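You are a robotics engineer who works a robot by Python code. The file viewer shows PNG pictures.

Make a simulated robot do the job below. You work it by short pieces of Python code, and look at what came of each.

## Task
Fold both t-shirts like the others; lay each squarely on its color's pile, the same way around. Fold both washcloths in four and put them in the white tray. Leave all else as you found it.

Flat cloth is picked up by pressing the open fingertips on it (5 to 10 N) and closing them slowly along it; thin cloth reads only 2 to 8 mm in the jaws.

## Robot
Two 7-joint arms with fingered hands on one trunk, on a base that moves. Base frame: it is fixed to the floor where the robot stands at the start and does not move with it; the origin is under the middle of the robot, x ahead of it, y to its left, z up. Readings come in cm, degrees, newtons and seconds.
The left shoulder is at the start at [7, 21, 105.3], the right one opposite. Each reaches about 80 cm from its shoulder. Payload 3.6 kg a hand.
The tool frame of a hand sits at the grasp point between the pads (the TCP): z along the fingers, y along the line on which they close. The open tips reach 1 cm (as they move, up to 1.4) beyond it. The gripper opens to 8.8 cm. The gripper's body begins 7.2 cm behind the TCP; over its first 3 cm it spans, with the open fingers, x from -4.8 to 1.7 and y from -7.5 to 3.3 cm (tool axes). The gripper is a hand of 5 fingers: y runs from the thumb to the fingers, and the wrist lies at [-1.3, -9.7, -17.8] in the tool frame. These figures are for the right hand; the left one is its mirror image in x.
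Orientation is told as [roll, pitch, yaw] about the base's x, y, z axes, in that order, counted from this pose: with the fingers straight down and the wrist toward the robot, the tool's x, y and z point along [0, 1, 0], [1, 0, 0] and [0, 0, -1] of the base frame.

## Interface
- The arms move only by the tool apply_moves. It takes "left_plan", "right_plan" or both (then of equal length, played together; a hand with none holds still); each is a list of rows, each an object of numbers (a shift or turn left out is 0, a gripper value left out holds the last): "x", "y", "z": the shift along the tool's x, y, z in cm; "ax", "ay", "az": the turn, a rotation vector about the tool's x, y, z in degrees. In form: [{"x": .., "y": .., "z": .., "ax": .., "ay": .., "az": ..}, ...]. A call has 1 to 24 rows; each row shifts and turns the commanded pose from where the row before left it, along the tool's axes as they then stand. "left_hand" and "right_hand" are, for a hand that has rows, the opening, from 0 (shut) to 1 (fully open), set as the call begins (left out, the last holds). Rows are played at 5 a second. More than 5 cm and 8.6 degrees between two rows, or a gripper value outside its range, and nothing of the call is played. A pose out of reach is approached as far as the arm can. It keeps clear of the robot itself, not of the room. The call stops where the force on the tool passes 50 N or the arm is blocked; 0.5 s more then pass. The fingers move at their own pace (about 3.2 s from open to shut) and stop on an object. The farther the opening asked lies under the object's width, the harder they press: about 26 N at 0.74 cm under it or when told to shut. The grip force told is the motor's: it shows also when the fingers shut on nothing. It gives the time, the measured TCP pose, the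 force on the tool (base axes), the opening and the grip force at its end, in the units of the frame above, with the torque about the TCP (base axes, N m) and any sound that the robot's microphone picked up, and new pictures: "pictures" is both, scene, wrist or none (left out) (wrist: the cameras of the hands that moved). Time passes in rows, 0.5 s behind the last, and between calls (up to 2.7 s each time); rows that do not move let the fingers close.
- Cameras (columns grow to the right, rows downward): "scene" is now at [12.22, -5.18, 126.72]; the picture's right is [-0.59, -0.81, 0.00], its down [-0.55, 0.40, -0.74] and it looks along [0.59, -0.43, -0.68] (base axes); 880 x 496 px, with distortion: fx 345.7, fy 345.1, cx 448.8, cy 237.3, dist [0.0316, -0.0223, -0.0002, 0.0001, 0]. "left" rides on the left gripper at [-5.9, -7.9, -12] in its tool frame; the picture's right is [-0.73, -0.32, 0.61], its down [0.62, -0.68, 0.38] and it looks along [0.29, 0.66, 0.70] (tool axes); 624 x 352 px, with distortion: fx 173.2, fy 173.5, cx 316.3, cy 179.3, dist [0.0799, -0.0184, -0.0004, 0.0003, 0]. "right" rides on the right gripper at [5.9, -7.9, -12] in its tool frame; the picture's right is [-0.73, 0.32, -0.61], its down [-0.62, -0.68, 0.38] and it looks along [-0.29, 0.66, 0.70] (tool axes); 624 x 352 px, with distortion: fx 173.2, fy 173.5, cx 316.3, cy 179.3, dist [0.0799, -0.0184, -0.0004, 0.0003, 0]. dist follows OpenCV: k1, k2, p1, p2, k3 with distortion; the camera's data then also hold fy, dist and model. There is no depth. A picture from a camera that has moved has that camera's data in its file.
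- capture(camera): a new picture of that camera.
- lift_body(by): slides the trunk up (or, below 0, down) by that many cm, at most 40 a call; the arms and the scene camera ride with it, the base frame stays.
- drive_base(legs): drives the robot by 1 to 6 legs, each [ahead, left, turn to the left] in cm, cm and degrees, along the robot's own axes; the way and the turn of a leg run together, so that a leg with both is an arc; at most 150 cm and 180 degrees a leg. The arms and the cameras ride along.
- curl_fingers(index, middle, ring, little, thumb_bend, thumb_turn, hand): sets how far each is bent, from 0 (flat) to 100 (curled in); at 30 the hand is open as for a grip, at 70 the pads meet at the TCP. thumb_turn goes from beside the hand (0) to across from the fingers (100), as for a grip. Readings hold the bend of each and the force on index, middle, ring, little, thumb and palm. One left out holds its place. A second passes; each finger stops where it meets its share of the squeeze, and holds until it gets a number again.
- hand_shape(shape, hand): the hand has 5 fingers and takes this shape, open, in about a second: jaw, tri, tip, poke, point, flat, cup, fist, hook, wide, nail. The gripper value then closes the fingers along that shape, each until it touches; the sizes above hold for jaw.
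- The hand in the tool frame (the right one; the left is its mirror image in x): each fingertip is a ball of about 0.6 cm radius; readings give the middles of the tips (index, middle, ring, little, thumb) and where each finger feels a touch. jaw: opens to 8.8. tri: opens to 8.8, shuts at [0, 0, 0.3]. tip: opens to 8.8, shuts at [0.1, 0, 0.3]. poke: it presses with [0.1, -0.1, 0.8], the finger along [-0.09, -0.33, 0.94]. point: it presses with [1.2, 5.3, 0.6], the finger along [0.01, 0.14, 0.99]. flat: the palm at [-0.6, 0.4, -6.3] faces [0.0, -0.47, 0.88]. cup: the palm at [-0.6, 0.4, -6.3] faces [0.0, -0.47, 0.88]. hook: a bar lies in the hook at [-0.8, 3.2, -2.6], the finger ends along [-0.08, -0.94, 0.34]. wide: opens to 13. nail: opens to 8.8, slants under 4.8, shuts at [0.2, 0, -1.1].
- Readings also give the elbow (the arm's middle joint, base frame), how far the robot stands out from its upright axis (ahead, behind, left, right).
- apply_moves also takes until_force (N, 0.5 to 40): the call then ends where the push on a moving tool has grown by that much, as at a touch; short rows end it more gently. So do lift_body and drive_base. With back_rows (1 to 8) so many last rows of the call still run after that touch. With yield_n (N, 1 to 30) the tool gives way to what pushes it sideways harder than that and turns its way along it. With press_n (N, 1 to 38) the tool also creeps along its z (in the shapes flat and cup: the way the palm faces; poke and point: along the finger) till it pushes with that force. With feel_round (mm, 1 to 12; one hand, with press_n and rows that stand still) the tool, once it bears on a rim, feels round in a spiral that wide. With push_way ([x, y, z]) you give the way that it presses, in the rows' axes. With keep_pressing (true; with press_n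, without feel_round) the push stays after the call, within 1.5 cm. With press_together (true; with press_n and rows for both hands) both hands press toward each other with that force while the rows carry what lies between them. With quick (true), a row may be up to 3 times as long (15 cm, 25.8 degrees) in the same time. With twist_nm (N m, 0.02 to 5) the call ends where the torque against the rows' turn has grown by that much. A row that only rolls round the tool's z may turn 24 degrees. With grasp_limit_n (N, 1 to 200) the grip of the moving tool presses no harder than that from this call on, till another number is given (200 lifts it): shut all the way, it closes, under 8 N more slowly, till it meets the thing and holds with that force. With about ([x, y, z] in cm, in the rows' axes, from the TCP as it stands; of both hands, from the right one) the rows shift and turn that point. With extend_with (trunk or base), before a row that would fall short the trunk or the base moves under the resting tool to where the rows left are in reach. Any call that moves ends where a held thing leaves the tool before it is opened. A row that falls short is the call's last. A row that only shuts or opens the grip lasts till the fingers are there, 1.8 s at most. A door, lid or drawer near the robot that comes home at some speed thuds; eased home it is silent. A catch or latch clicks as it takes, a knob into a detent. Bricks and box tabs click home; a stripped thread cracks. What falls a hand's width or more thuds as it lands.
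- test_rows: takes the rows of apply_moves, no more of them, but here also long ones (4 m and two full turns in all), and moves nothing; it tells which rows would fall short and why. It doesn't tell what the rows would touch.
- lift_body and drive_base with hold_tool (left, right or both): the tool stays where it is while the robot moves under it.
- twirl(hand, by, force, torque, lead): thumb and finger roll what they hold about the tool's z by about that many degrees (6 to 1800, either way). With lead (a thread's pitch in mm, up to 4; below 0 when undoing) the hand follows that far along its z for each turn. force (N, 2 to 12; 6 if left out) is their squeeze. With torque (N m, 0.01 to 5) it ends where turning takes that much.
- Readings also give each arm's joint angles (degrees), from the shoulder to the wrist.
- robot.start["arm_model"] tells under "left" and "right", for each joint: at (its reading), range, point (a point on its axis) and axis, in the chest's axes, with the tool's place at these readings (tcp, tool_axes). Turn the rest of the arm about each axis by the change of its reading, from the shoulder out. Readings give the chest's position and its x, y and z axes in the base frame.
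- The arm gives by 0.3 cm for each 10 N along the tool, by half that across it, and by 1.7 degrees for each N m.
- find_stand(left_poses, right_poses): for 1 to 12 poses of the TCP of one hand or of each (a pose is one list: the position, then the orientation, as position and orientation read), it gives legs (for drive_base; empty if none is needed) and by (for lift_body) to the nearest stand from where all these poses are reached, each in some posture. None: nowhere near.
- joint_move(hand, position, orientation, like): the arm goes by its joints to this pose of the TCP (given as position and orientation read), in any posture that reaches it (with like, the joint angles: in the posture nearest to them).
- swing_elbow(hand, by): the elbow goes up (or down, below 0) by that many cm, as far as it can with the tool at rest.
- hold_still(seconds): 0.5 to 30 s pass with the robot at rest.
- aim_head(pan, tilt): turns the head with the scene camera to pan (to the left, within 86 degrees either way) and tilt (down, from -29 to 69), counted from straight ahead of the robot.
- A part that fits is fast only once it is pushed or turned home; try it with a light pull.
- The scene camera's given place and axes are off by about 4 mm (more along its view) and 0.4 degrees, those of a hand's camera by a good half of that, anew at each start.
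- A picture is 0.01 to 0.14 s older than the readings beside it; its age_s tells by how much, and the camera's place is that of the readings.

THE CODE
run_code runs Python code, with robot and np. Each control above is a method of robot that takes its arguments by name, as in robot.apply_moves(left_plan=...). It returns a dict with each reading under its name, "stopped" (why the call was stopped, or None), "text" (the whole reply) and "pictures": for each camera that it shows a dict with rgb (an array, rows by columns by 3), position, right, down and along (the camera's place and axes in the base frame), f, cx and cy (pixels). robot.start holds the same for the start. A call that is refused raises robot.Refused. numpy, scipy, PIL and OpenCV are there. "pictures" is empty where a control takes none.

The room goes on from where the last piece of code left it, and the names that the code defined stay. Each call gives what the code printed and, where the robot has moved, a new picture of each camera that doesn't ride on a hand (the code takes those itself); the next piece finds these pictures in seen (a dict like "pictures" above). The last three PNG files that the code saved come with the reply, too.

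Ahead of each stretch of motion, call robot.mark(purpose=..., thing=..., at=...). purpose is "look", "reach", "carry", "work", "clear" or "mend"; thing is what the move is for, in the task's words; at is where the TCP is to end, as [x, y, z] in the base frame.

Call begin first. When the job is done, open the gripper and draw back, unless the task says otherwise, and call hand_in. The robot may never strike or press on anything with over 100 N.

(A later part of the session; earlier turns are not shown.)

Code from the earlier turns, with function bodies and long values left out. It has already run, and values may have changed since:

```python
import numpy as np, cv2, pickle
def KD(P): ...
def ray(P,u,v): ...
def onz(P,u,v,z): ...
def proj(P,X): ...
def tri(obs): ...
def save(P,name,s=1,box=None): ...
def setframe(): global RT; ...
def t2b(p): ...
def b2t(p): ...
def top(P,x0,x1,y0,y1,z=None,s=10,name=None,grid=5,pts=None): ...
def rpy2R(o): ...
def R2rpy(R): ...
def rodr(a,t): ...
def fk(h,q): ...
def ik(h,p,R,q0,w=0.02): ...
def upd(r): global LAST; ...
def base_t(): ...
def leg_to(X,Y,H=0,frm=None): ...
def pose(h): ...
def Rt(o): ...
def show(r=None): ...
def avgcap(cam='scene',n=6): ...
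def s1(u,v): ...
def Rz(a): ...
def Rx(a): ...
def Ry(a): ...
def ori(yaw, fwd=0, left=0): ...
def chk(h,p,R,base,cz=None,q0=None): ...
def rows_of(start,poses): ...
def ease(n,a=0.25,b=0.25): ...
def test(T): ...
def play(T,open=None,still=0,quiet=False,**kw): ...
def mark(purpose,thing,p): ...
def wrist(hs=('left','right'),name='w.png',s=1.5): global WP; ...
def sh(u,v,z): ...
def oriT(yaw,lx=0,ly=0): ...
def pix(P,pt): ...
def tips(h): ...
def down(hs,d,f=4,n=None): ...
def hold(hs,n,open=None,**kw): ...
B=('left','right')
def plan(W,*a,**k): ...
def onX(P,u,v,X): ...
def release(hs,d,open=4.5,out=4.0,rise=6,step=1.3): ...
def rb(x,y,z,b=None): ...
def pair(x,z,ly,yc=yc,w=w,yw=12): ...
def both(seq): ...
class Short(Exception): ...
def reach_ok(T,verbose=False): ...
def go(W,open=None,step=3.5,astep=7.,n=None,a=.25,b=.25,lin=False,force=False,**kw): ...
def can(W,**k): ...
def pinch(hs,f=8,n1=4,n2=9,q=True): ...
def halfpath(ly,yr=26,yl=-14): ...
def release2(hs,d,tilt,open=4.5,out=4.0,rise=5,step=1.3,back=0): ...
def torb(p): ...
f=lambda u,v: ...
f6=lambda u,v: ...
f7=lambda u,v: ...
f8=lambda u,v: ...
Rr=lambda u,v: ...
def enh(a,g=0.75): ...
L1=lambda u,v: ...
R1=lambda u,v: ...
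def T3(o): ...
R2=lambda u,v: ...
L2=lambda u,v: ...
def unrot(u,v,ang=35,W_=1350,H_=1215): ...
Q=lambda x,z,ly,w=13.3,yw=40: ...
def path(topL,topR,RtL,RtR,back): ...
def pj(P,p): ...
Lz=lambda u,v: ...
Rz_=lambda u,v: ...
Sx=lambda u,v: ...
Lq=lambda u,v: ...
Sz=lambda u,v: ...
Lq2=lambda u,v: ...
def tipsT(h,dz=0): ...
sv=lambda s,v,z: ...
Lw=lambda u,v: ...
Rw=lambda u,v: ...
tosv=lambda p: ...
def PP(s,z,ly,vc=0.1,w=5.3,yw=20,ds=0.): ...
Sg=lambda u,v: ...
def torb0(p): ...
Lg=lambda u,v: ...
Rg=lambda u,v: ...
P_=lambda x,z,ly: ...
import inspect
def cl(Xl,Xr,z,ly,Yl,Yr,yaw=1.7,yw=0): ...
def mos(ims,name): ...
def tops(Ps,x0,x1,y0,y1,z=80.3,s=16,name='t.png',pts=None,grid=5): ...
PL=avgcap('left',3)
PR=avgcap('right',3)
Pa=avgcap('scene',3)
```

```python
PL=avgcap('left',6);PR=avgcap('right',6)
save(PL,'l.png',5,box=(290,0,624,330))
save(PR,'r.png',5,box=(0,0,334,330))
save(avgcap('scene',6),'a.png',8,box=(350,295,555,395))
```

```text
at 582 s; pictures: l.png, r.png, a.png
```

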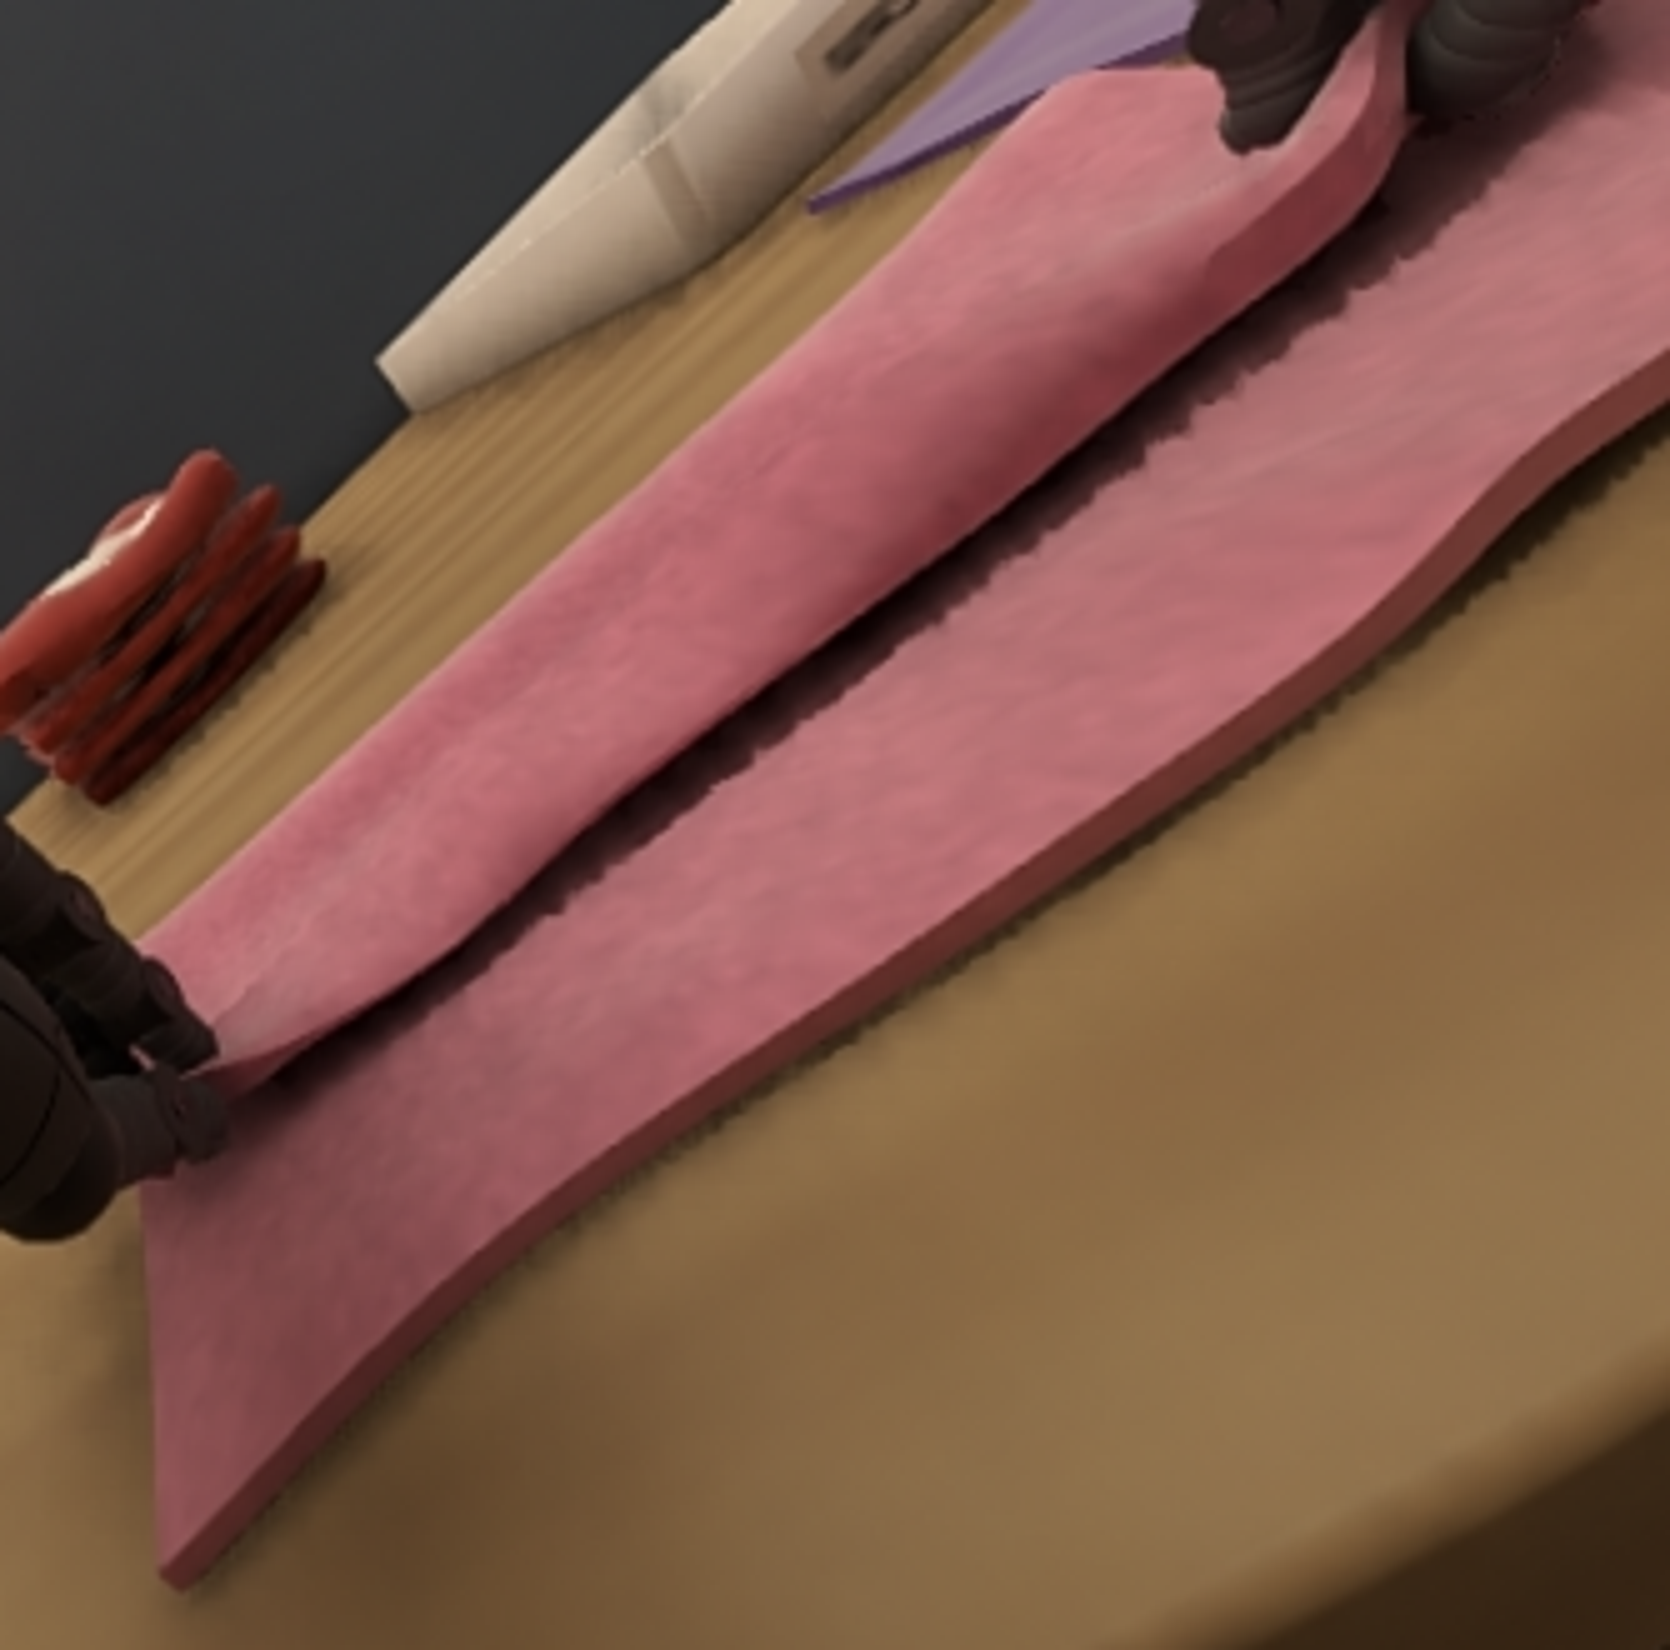

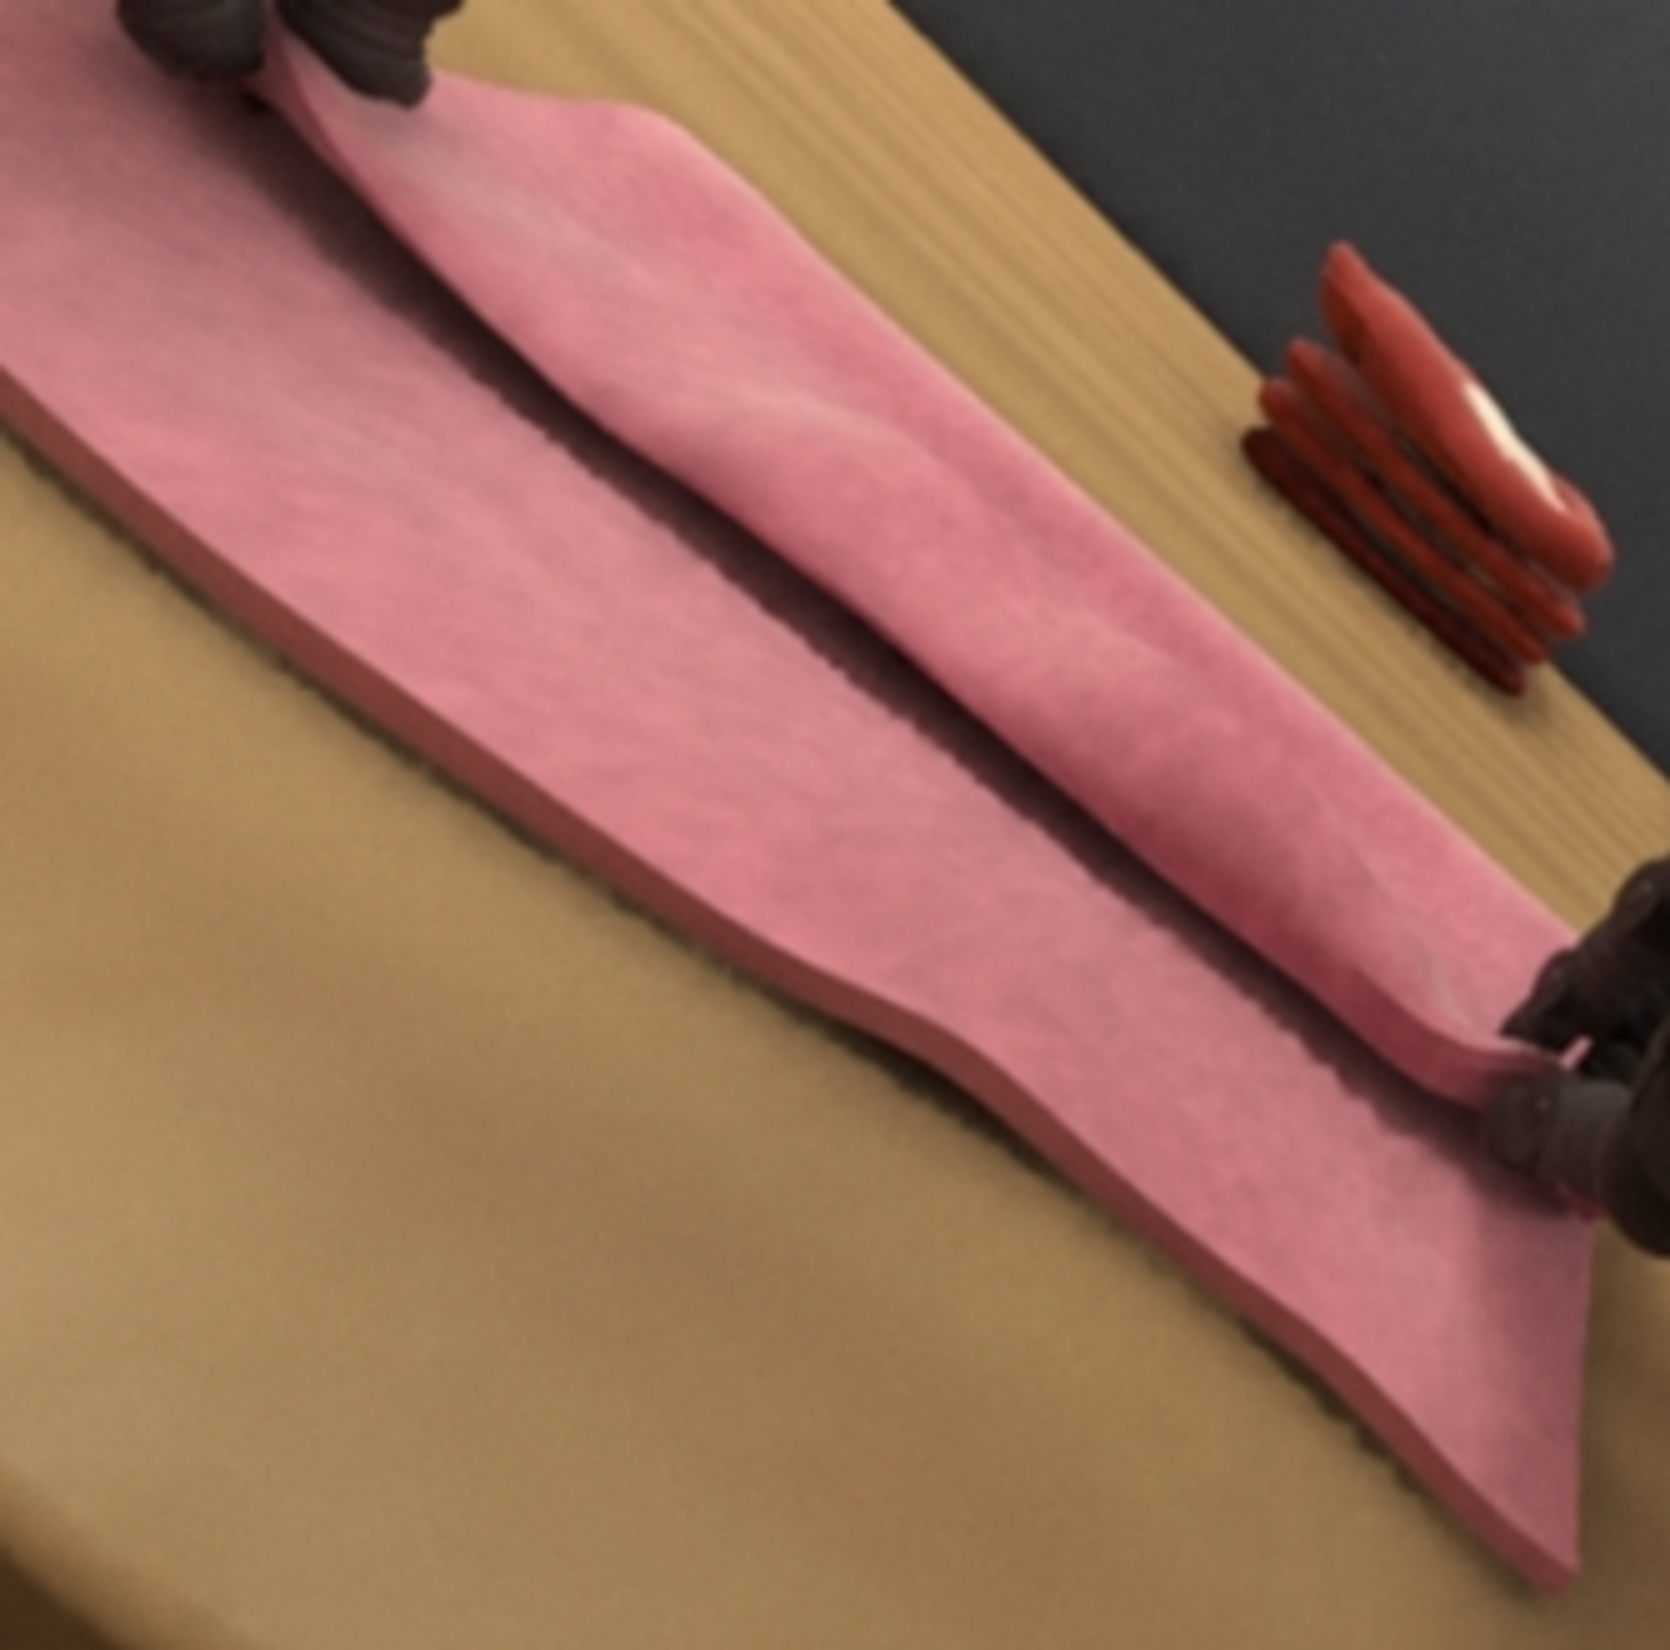

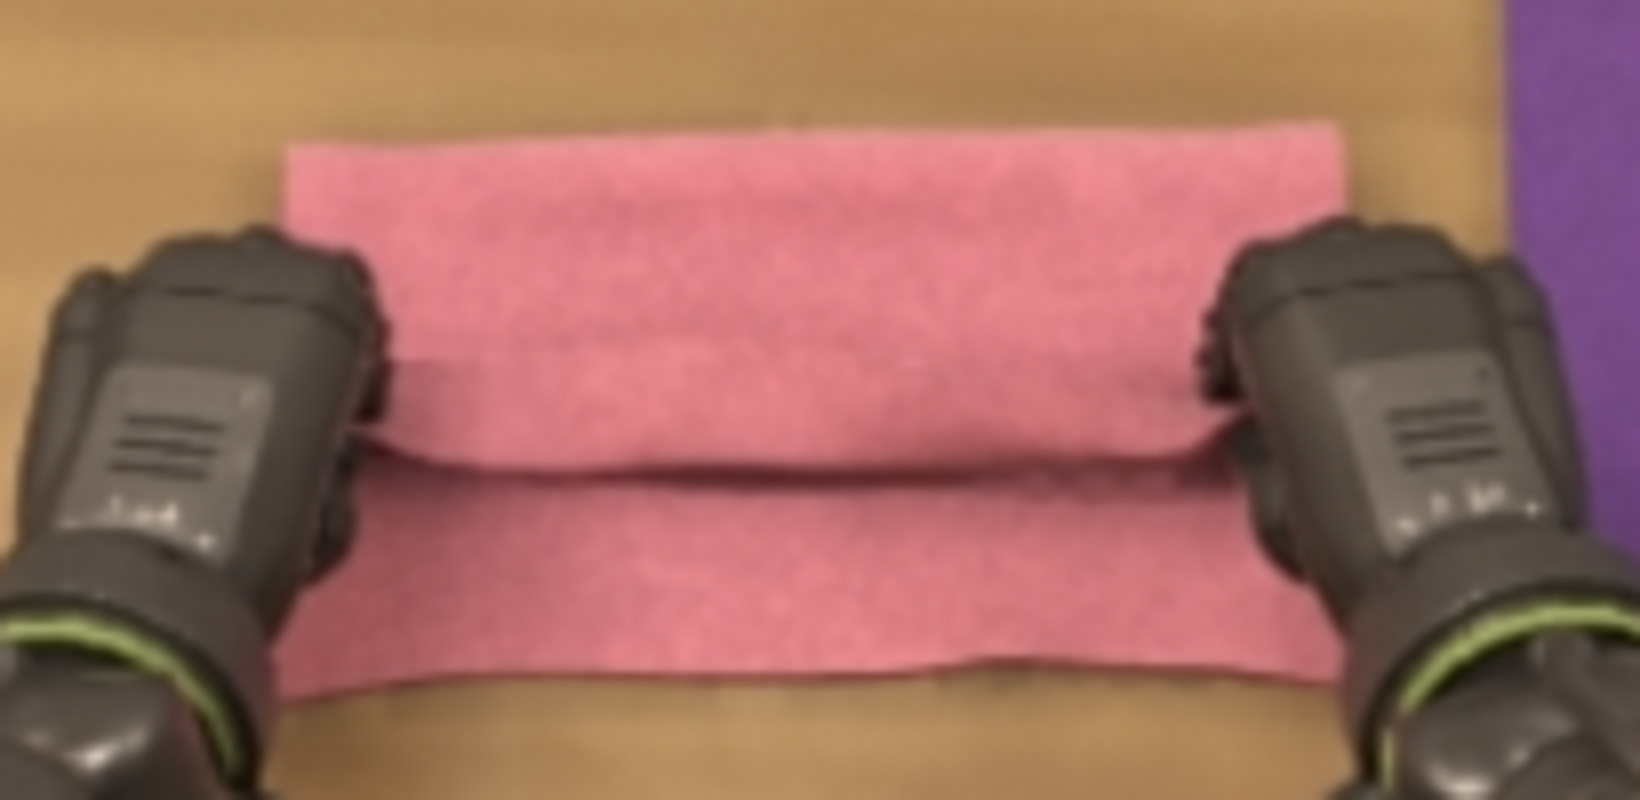

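```python
go(both([cl(9.6,10.4,83.2,28,57.6,37.0,yw=7),cl(8.9,9.7,82.7,20,57.6,37.0,yw=7)]),step=.7,quiet=True,b=.1)
mark('clear','pink washcloth',(3,57.6,86))
go(both([cl(8.8,9.6,82.6,16,57.6,37.0,yw=7),cl(8.8,9.6,82.35,7,57.6,37.0,yw=7)]),open=4.4,n=7)
wrist()
Pa=avgcap('scene',3)
tops([Pa],0,30,30,66,s=24,z=80.7)
```

```text
t 585.3 stopped None base [-34.2  47.2   0.9] chest z 118.32
  left [ 8.85 57.63 82.36] [ 0.  -7.1 -5.4] F [-0.4 -0.2  0.5] open 4.37 gf 0.1 ff [0.0, 0.0, 0.1, 0.1, 0.1, 0.0] q [21, 38, -56, 126, 2, -78, 59]
  right [ 9.67 36.95 82.33] [ 0.  -6.9  8.8] F [ 0.8  0.4 -0.7] open 4.43 gf 0.1 ff [0.0, 0.0, 0.1, 0.0, 0.0, 0.0] q [51, 47, -88, 126, 9, -73, 82]
   ["left joints allow a turn about the tool's z of: [260.0, 0.0]", "right joints allow a turn about the tool's z of: [10.0, -70.0]"]
at 585 s; pictures: scene, w.png, t.png
```

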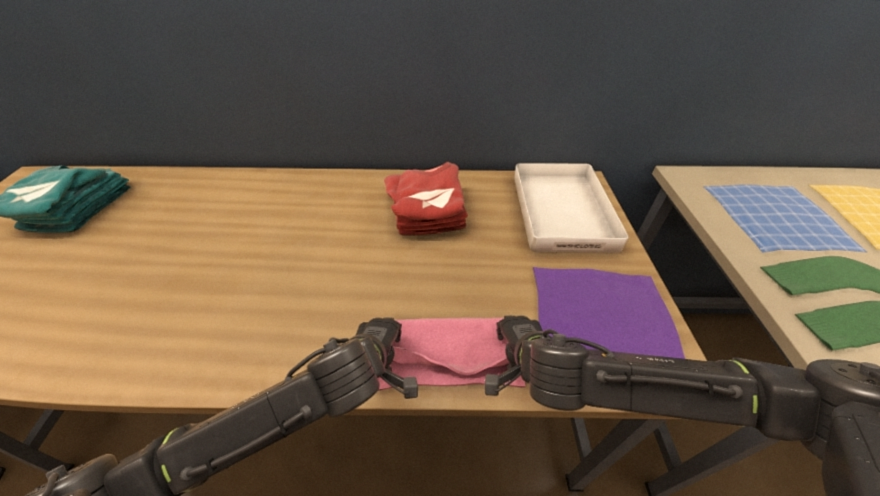

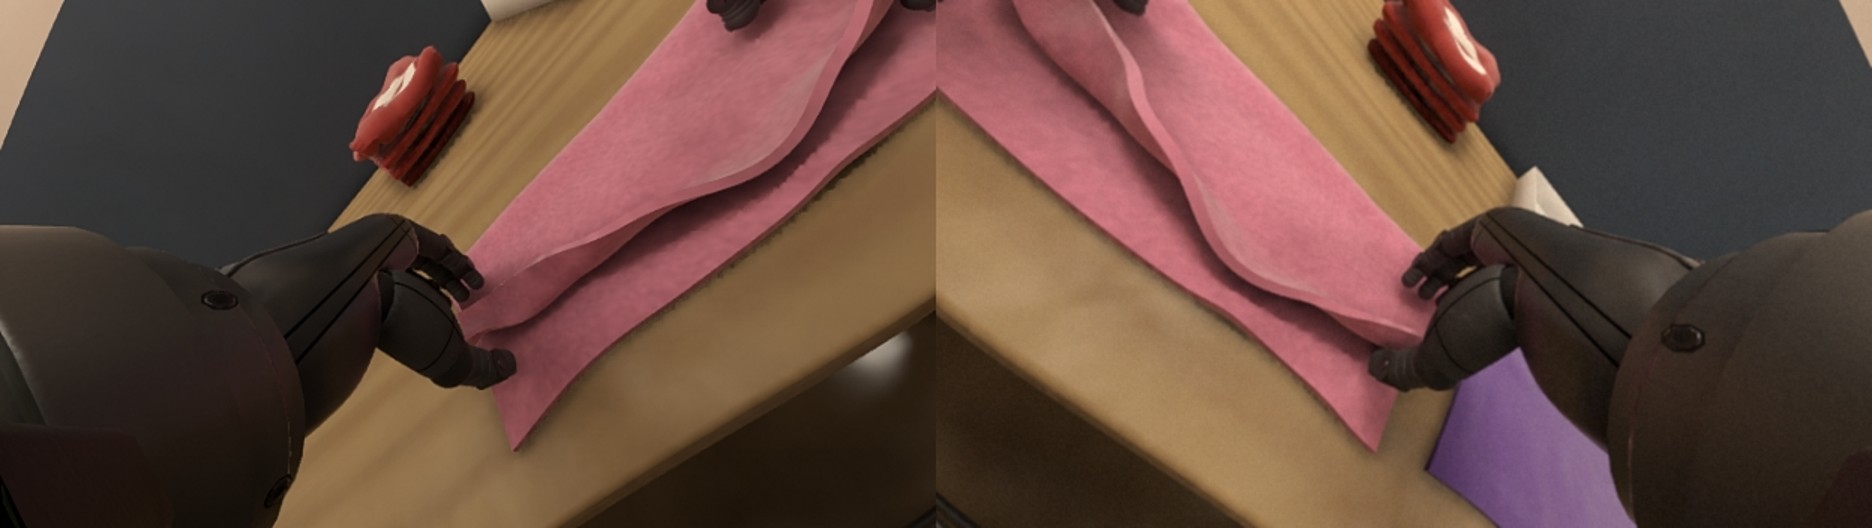

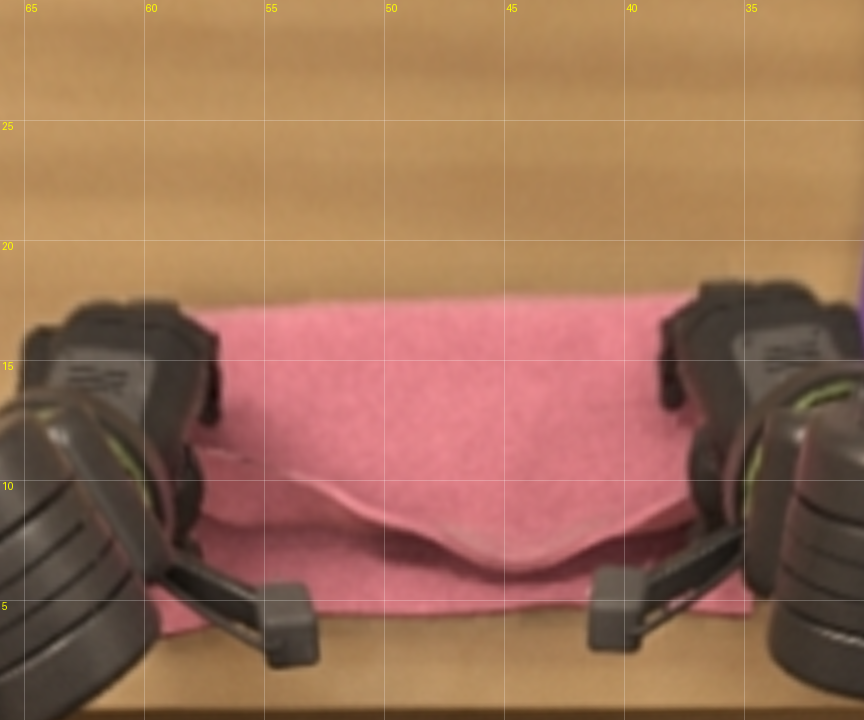

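```python
W=both([cl(6,6.8,82.35,9,57.6,37.0,yw=9),cl(3,3.8,82.4,12,57.6,37.0,yw=11),cl(1.5,2.3,84,15,57.8,36.8,yw=12),cl(2.5,3.3,88,15,59.5,35.0,yw=13)])
go(W,step=1.2,a=.3,b=.15)
wrist()
Pa=avgcap('scene',3)
tops([Pa],0,30,30,66,s=24,z=80.7)
```

```text
13 rows: left hand would fall short: row 11, 12 (row 11: joint 4 at its end (1 is at the shoulder); short by 0.5 cm and 0.0 degrees; the last pose is in reach with the trunk moved by 5.0 cm; with extend_with the robot looks for a place from which the rows are in reach)
Traceback (most recent call last):
  File "code167", line 2, in <module>
    go(W,step=1.2,a=.3,b=.15)
    ~~^^^^^^^^^^^^^^^^^^^^^^^
  File "code53", line 12, in go
    if not reach_ok(T) and not force: raise Short('not played')
                                      ^^^^^^^^^^^^^^^^^^^^^^^^^
Short: not played
at 585 s; pictures: scene
```

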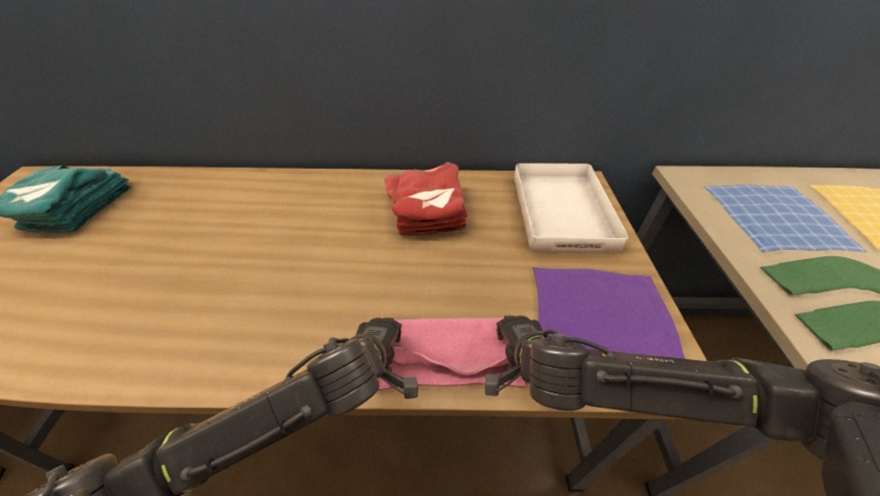

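```python
W=both([cl(6,6.8,82.35,8,57.6,37.0,yw=9),cl(3.2,4.0,82.4,9,57.6,37.0,yw=11),cl(2.6,3.4,84,8,58.2,36.4,yw=13),cl(5,5.8,88,6,61.5,33.0,yw=16)])
go(W,step=1.2,a=.3,b=.15)
wrist()
Pa=avgcap('scene',3)
tops([Pa],0,30,30,66,s=24,z=80.7)
```

```text
t 588.6 stopped None base [-34.2  47.2   0.9] chest z 118.27
  left [ 4.97 61.48 88.01] [ -0.1  -5.9 -13.9] F [-0.1 -0.3 -0.1] open 4.37 gf 0.1 ff [0.1, 0.0, 0.0, 0.0, 0.1, 0.0] q [22, 54, -51, 141, 16, -77, 55]
  right [ 5.77 33.05 88.06] [ 0.1 -6.  17.4] F [ 0.5  0.3 -0.4] open 4.43 gf 0.0 ff [0.1, 0.0, 0.0, 0.1, 0.0, 0.0] q [56, 62, -87, 140, 18, -68, 73]
   ["left joints allow a turn about the tool's z of: [260.0, 0.0]", "right joints allow a turn about the tool's z of: [10.0, -250.0]"]
at 589 s; pictures: scene, w.png, t.png
```

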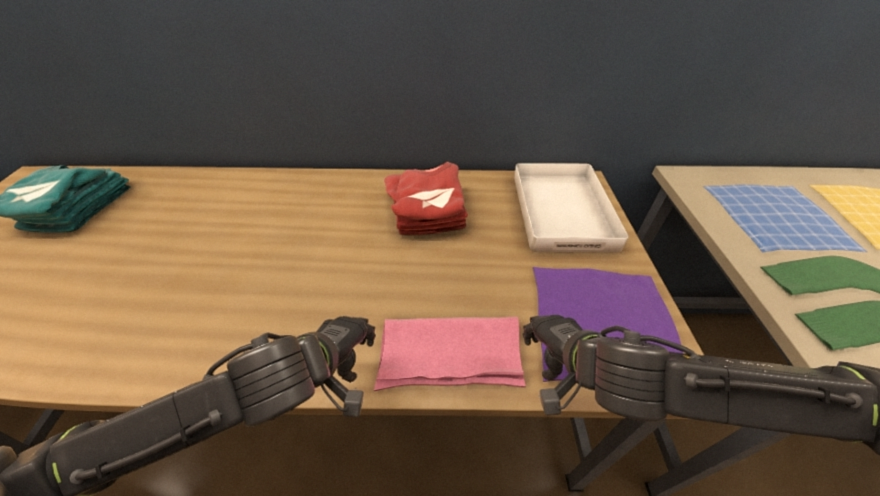

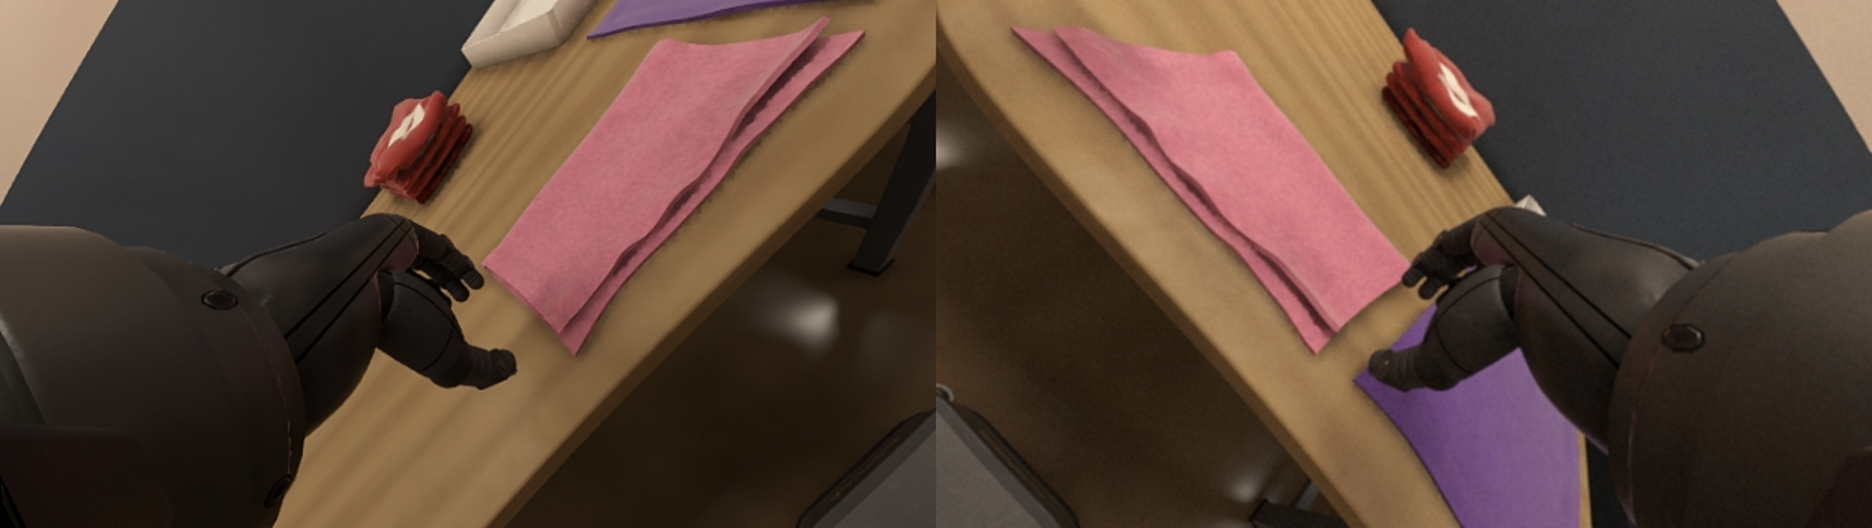

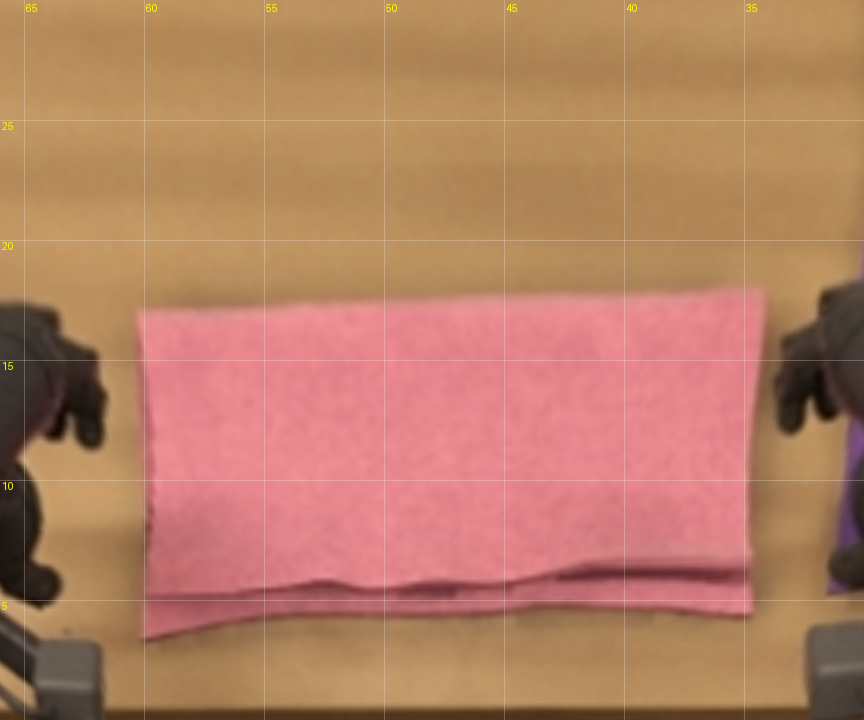

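```python
W={'right':[(np.array([9.5,40,88.]),oriT(55,0,4)),(np.array([10.7,46.6,85.5]),oriT(86,0,0)),(np.array([10.7,47.35,83.0]),oriT(92,0,0))]}
print(can(W,step=3))
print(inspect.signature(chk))
for bx,by in ((-20,40),(-22,40),(-26,25)):
  for p,R in (((64,18,95),oriT(0,0,30)),((64,18,95),oriT(0,0,45)),((60,18,88),oriT(0,0,30)),((56,18,82.5),oriT(0,0,30)),((48,18,82.5),oriT(0,0,-5))):
    print((bx,by),p,chk('right',np.array(p,float),R,(bx,by,0)))
```

```text
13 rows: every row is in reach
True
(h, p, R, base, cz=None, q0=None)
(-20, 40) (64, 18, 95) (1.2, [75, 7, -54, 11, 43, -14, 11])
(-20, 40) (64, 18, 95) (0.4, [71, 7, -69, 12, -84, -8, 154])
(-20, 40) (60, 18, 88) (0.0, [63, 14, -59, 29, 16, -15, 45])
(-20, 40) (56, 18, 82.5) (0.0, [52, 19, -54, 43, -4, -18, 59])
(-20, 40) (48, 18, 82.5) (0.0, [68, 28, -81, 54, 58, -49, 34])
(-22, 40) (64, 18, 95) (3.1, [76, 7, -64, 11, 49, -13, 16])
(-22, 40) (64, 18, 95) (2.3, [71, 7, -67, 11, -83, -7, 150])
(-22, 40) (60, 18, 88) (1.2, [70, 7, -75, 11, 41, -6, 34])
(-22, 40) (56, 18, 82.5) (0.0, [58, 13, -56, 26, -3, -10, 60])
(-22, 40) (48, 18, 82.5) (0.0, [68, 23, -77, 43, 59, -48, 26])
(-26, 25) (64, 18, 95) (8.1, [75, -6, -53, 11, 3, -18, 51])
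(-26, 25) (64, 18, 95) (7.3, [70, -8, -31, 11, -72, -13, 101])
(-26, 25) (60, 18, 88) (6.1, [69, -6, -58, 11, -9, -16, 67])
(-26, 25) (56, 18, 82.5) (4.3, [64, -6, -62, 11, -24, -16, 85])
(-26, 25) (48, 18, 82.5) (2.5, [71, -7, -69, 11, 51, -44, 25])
at 589 s; pictures: scene
```

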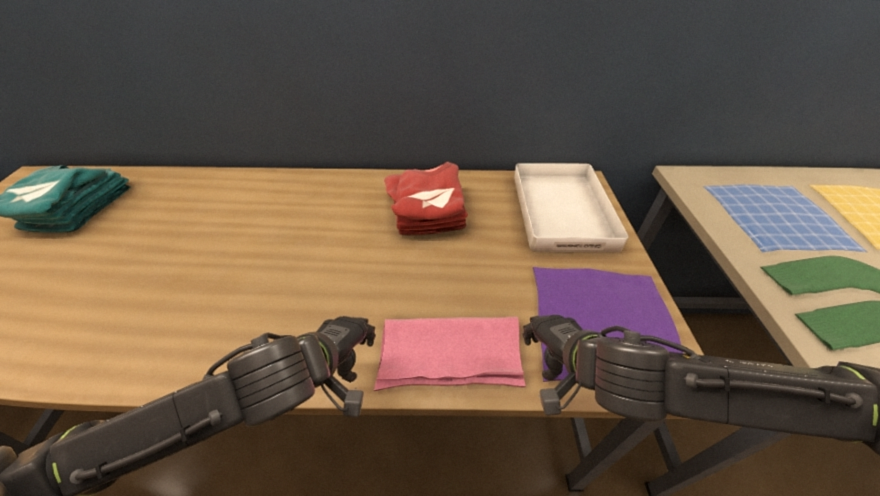

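```python
mark('reach','pink washcloth',(10.7,47.35,81.8))
go(W,open=5.6,step=3)
wrist()
Pa=avgcap('scene',3);PL=avgcap('left',3);PR=avgcap('right',3)
tp=tipsT('right');print(np.round(tp,1).tolist())
tops([PL,PR,Pa],0,24,30,66,s=16,z=81.0)
```

```text
t 591.7 stopped None base [-34.2  47.2   0.9] chest z 118.24
  left [ 5.01 61.52 87.99] [ -0.1  -5.9 -13.9] F [-0.1 -0.  -0.1] open 4.37 gf 0.0 ff [0.0, 0.0, 0.0, 0.0, 0.0, 0.1] q [22, 53, -51, 141, 16, -77, 55]
  right [10.66 47.4  82.9 ] [ 0.3  0.5 92.1] F [ 0.2  0.2 -0.1] open 5.44 gf 0.1 ff [0.1, 0.0, 0.1, 0.0, 0.0, 0.0] q [74, 31, -100, 96, 94, -41, -34]
   ["right joints allow a turn about the tool's z of: [190.0, -100.0]"]
[[10.1, 50.7, 82.6], [11.4, 50.7, 82.6], [12.8, 50.8, 82.9], [14.1, 51.1, 84.0], [10.7, 44.0, 82.8]]
at 592 s; pictures: scene, w.png, t.png
```

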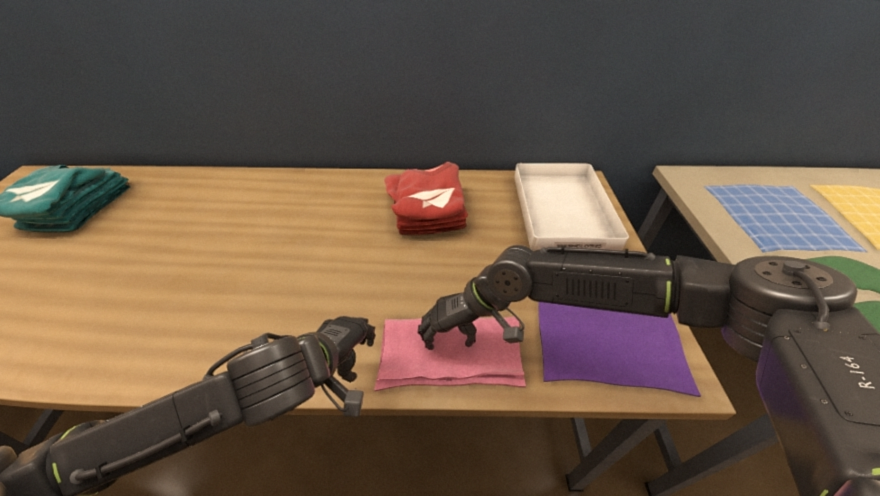

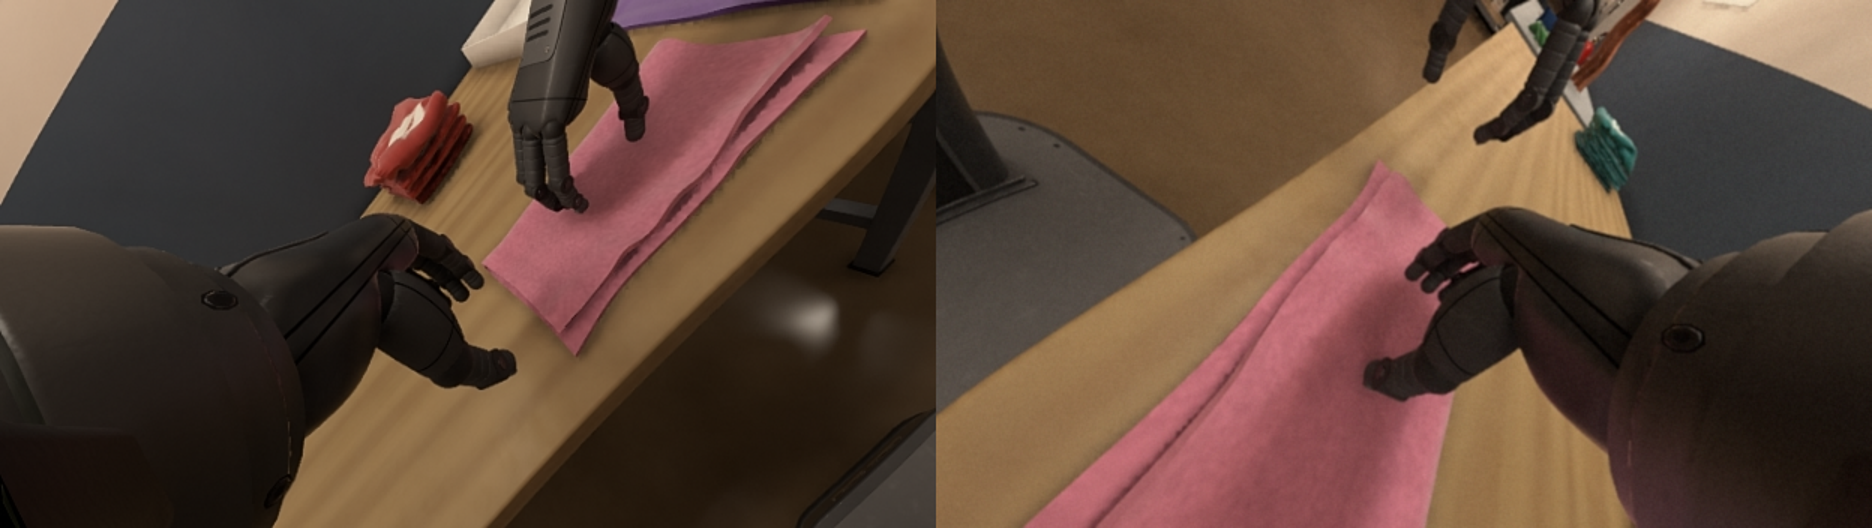

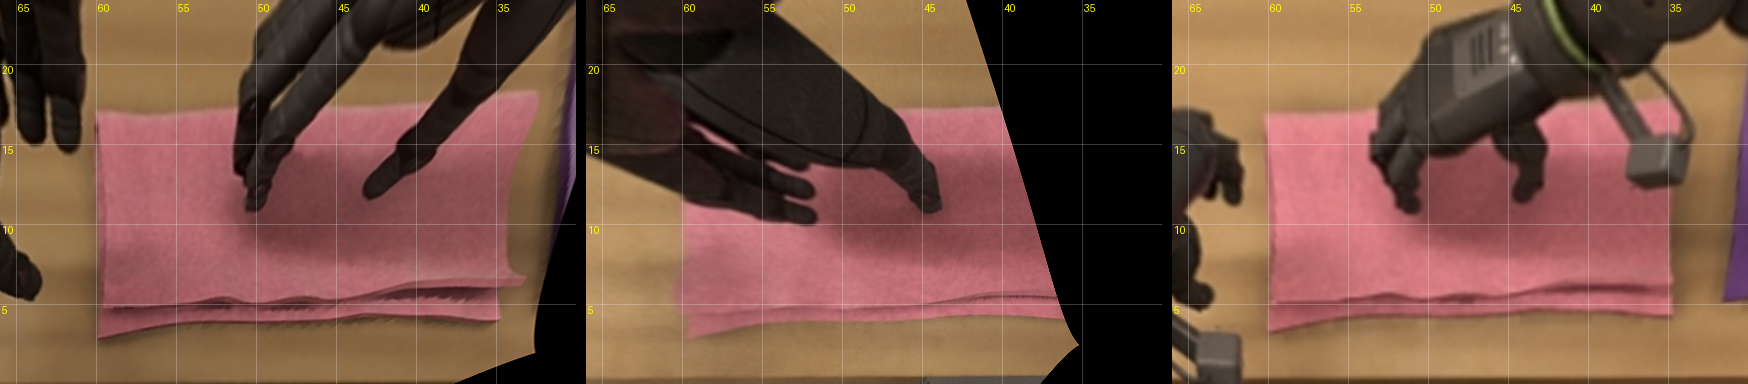

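```python
go({'right':[(np.array([10.6,47.35,81.9]),oriT(92,0,0))]},step=.6,quiet=True)
pinch(['right'],9,n2=10)
wrist()
Pa=avgcap('scene',3);PL=avgcap('left',3);PR=avgcap('right',3)
save(PL,'l.png',4,box=(290,0,624,260))
tops([Pa],0,24,30,66,s=24,z=81.0)
```

```text
t 598.8 stopped None base [-34.2  47.2   0.9] chest z 118.24
  left [ 4.96 61.52 88.01] [ -0.1  -6.  -13.9] F [-0.2 -0.2  0.1] open 4.37 gf 0.0 ff [0.1, 0.0, 0.0, 0.0, 0.1, 0.0] q [22, 53, -51, 141, 16, -77, 55]
  right [10.56 47.4  81.51] [-0.4 -0.1 92.1] F [0.4 0.4 9.2] open 0.0 gf 26.0 ff [0.0, 0.0, 0.0, 0.0, 0.1, 0.1] q [72, 31, -100, 95, 93, -39, -36]
   ["right joints allow a turn about the tool's z of: [190.0, -100.0]"]
   right tips [[0.54, 0.2, 0.32], [-0.88, 0.13, 0.32], [-2.46, -0.01, 0.07], [-3.6, 0.05, -0.92], [-0.04, -1.64, 0.26]]
at 599 s; pictures: scene, w.png, l.png, t.png
```

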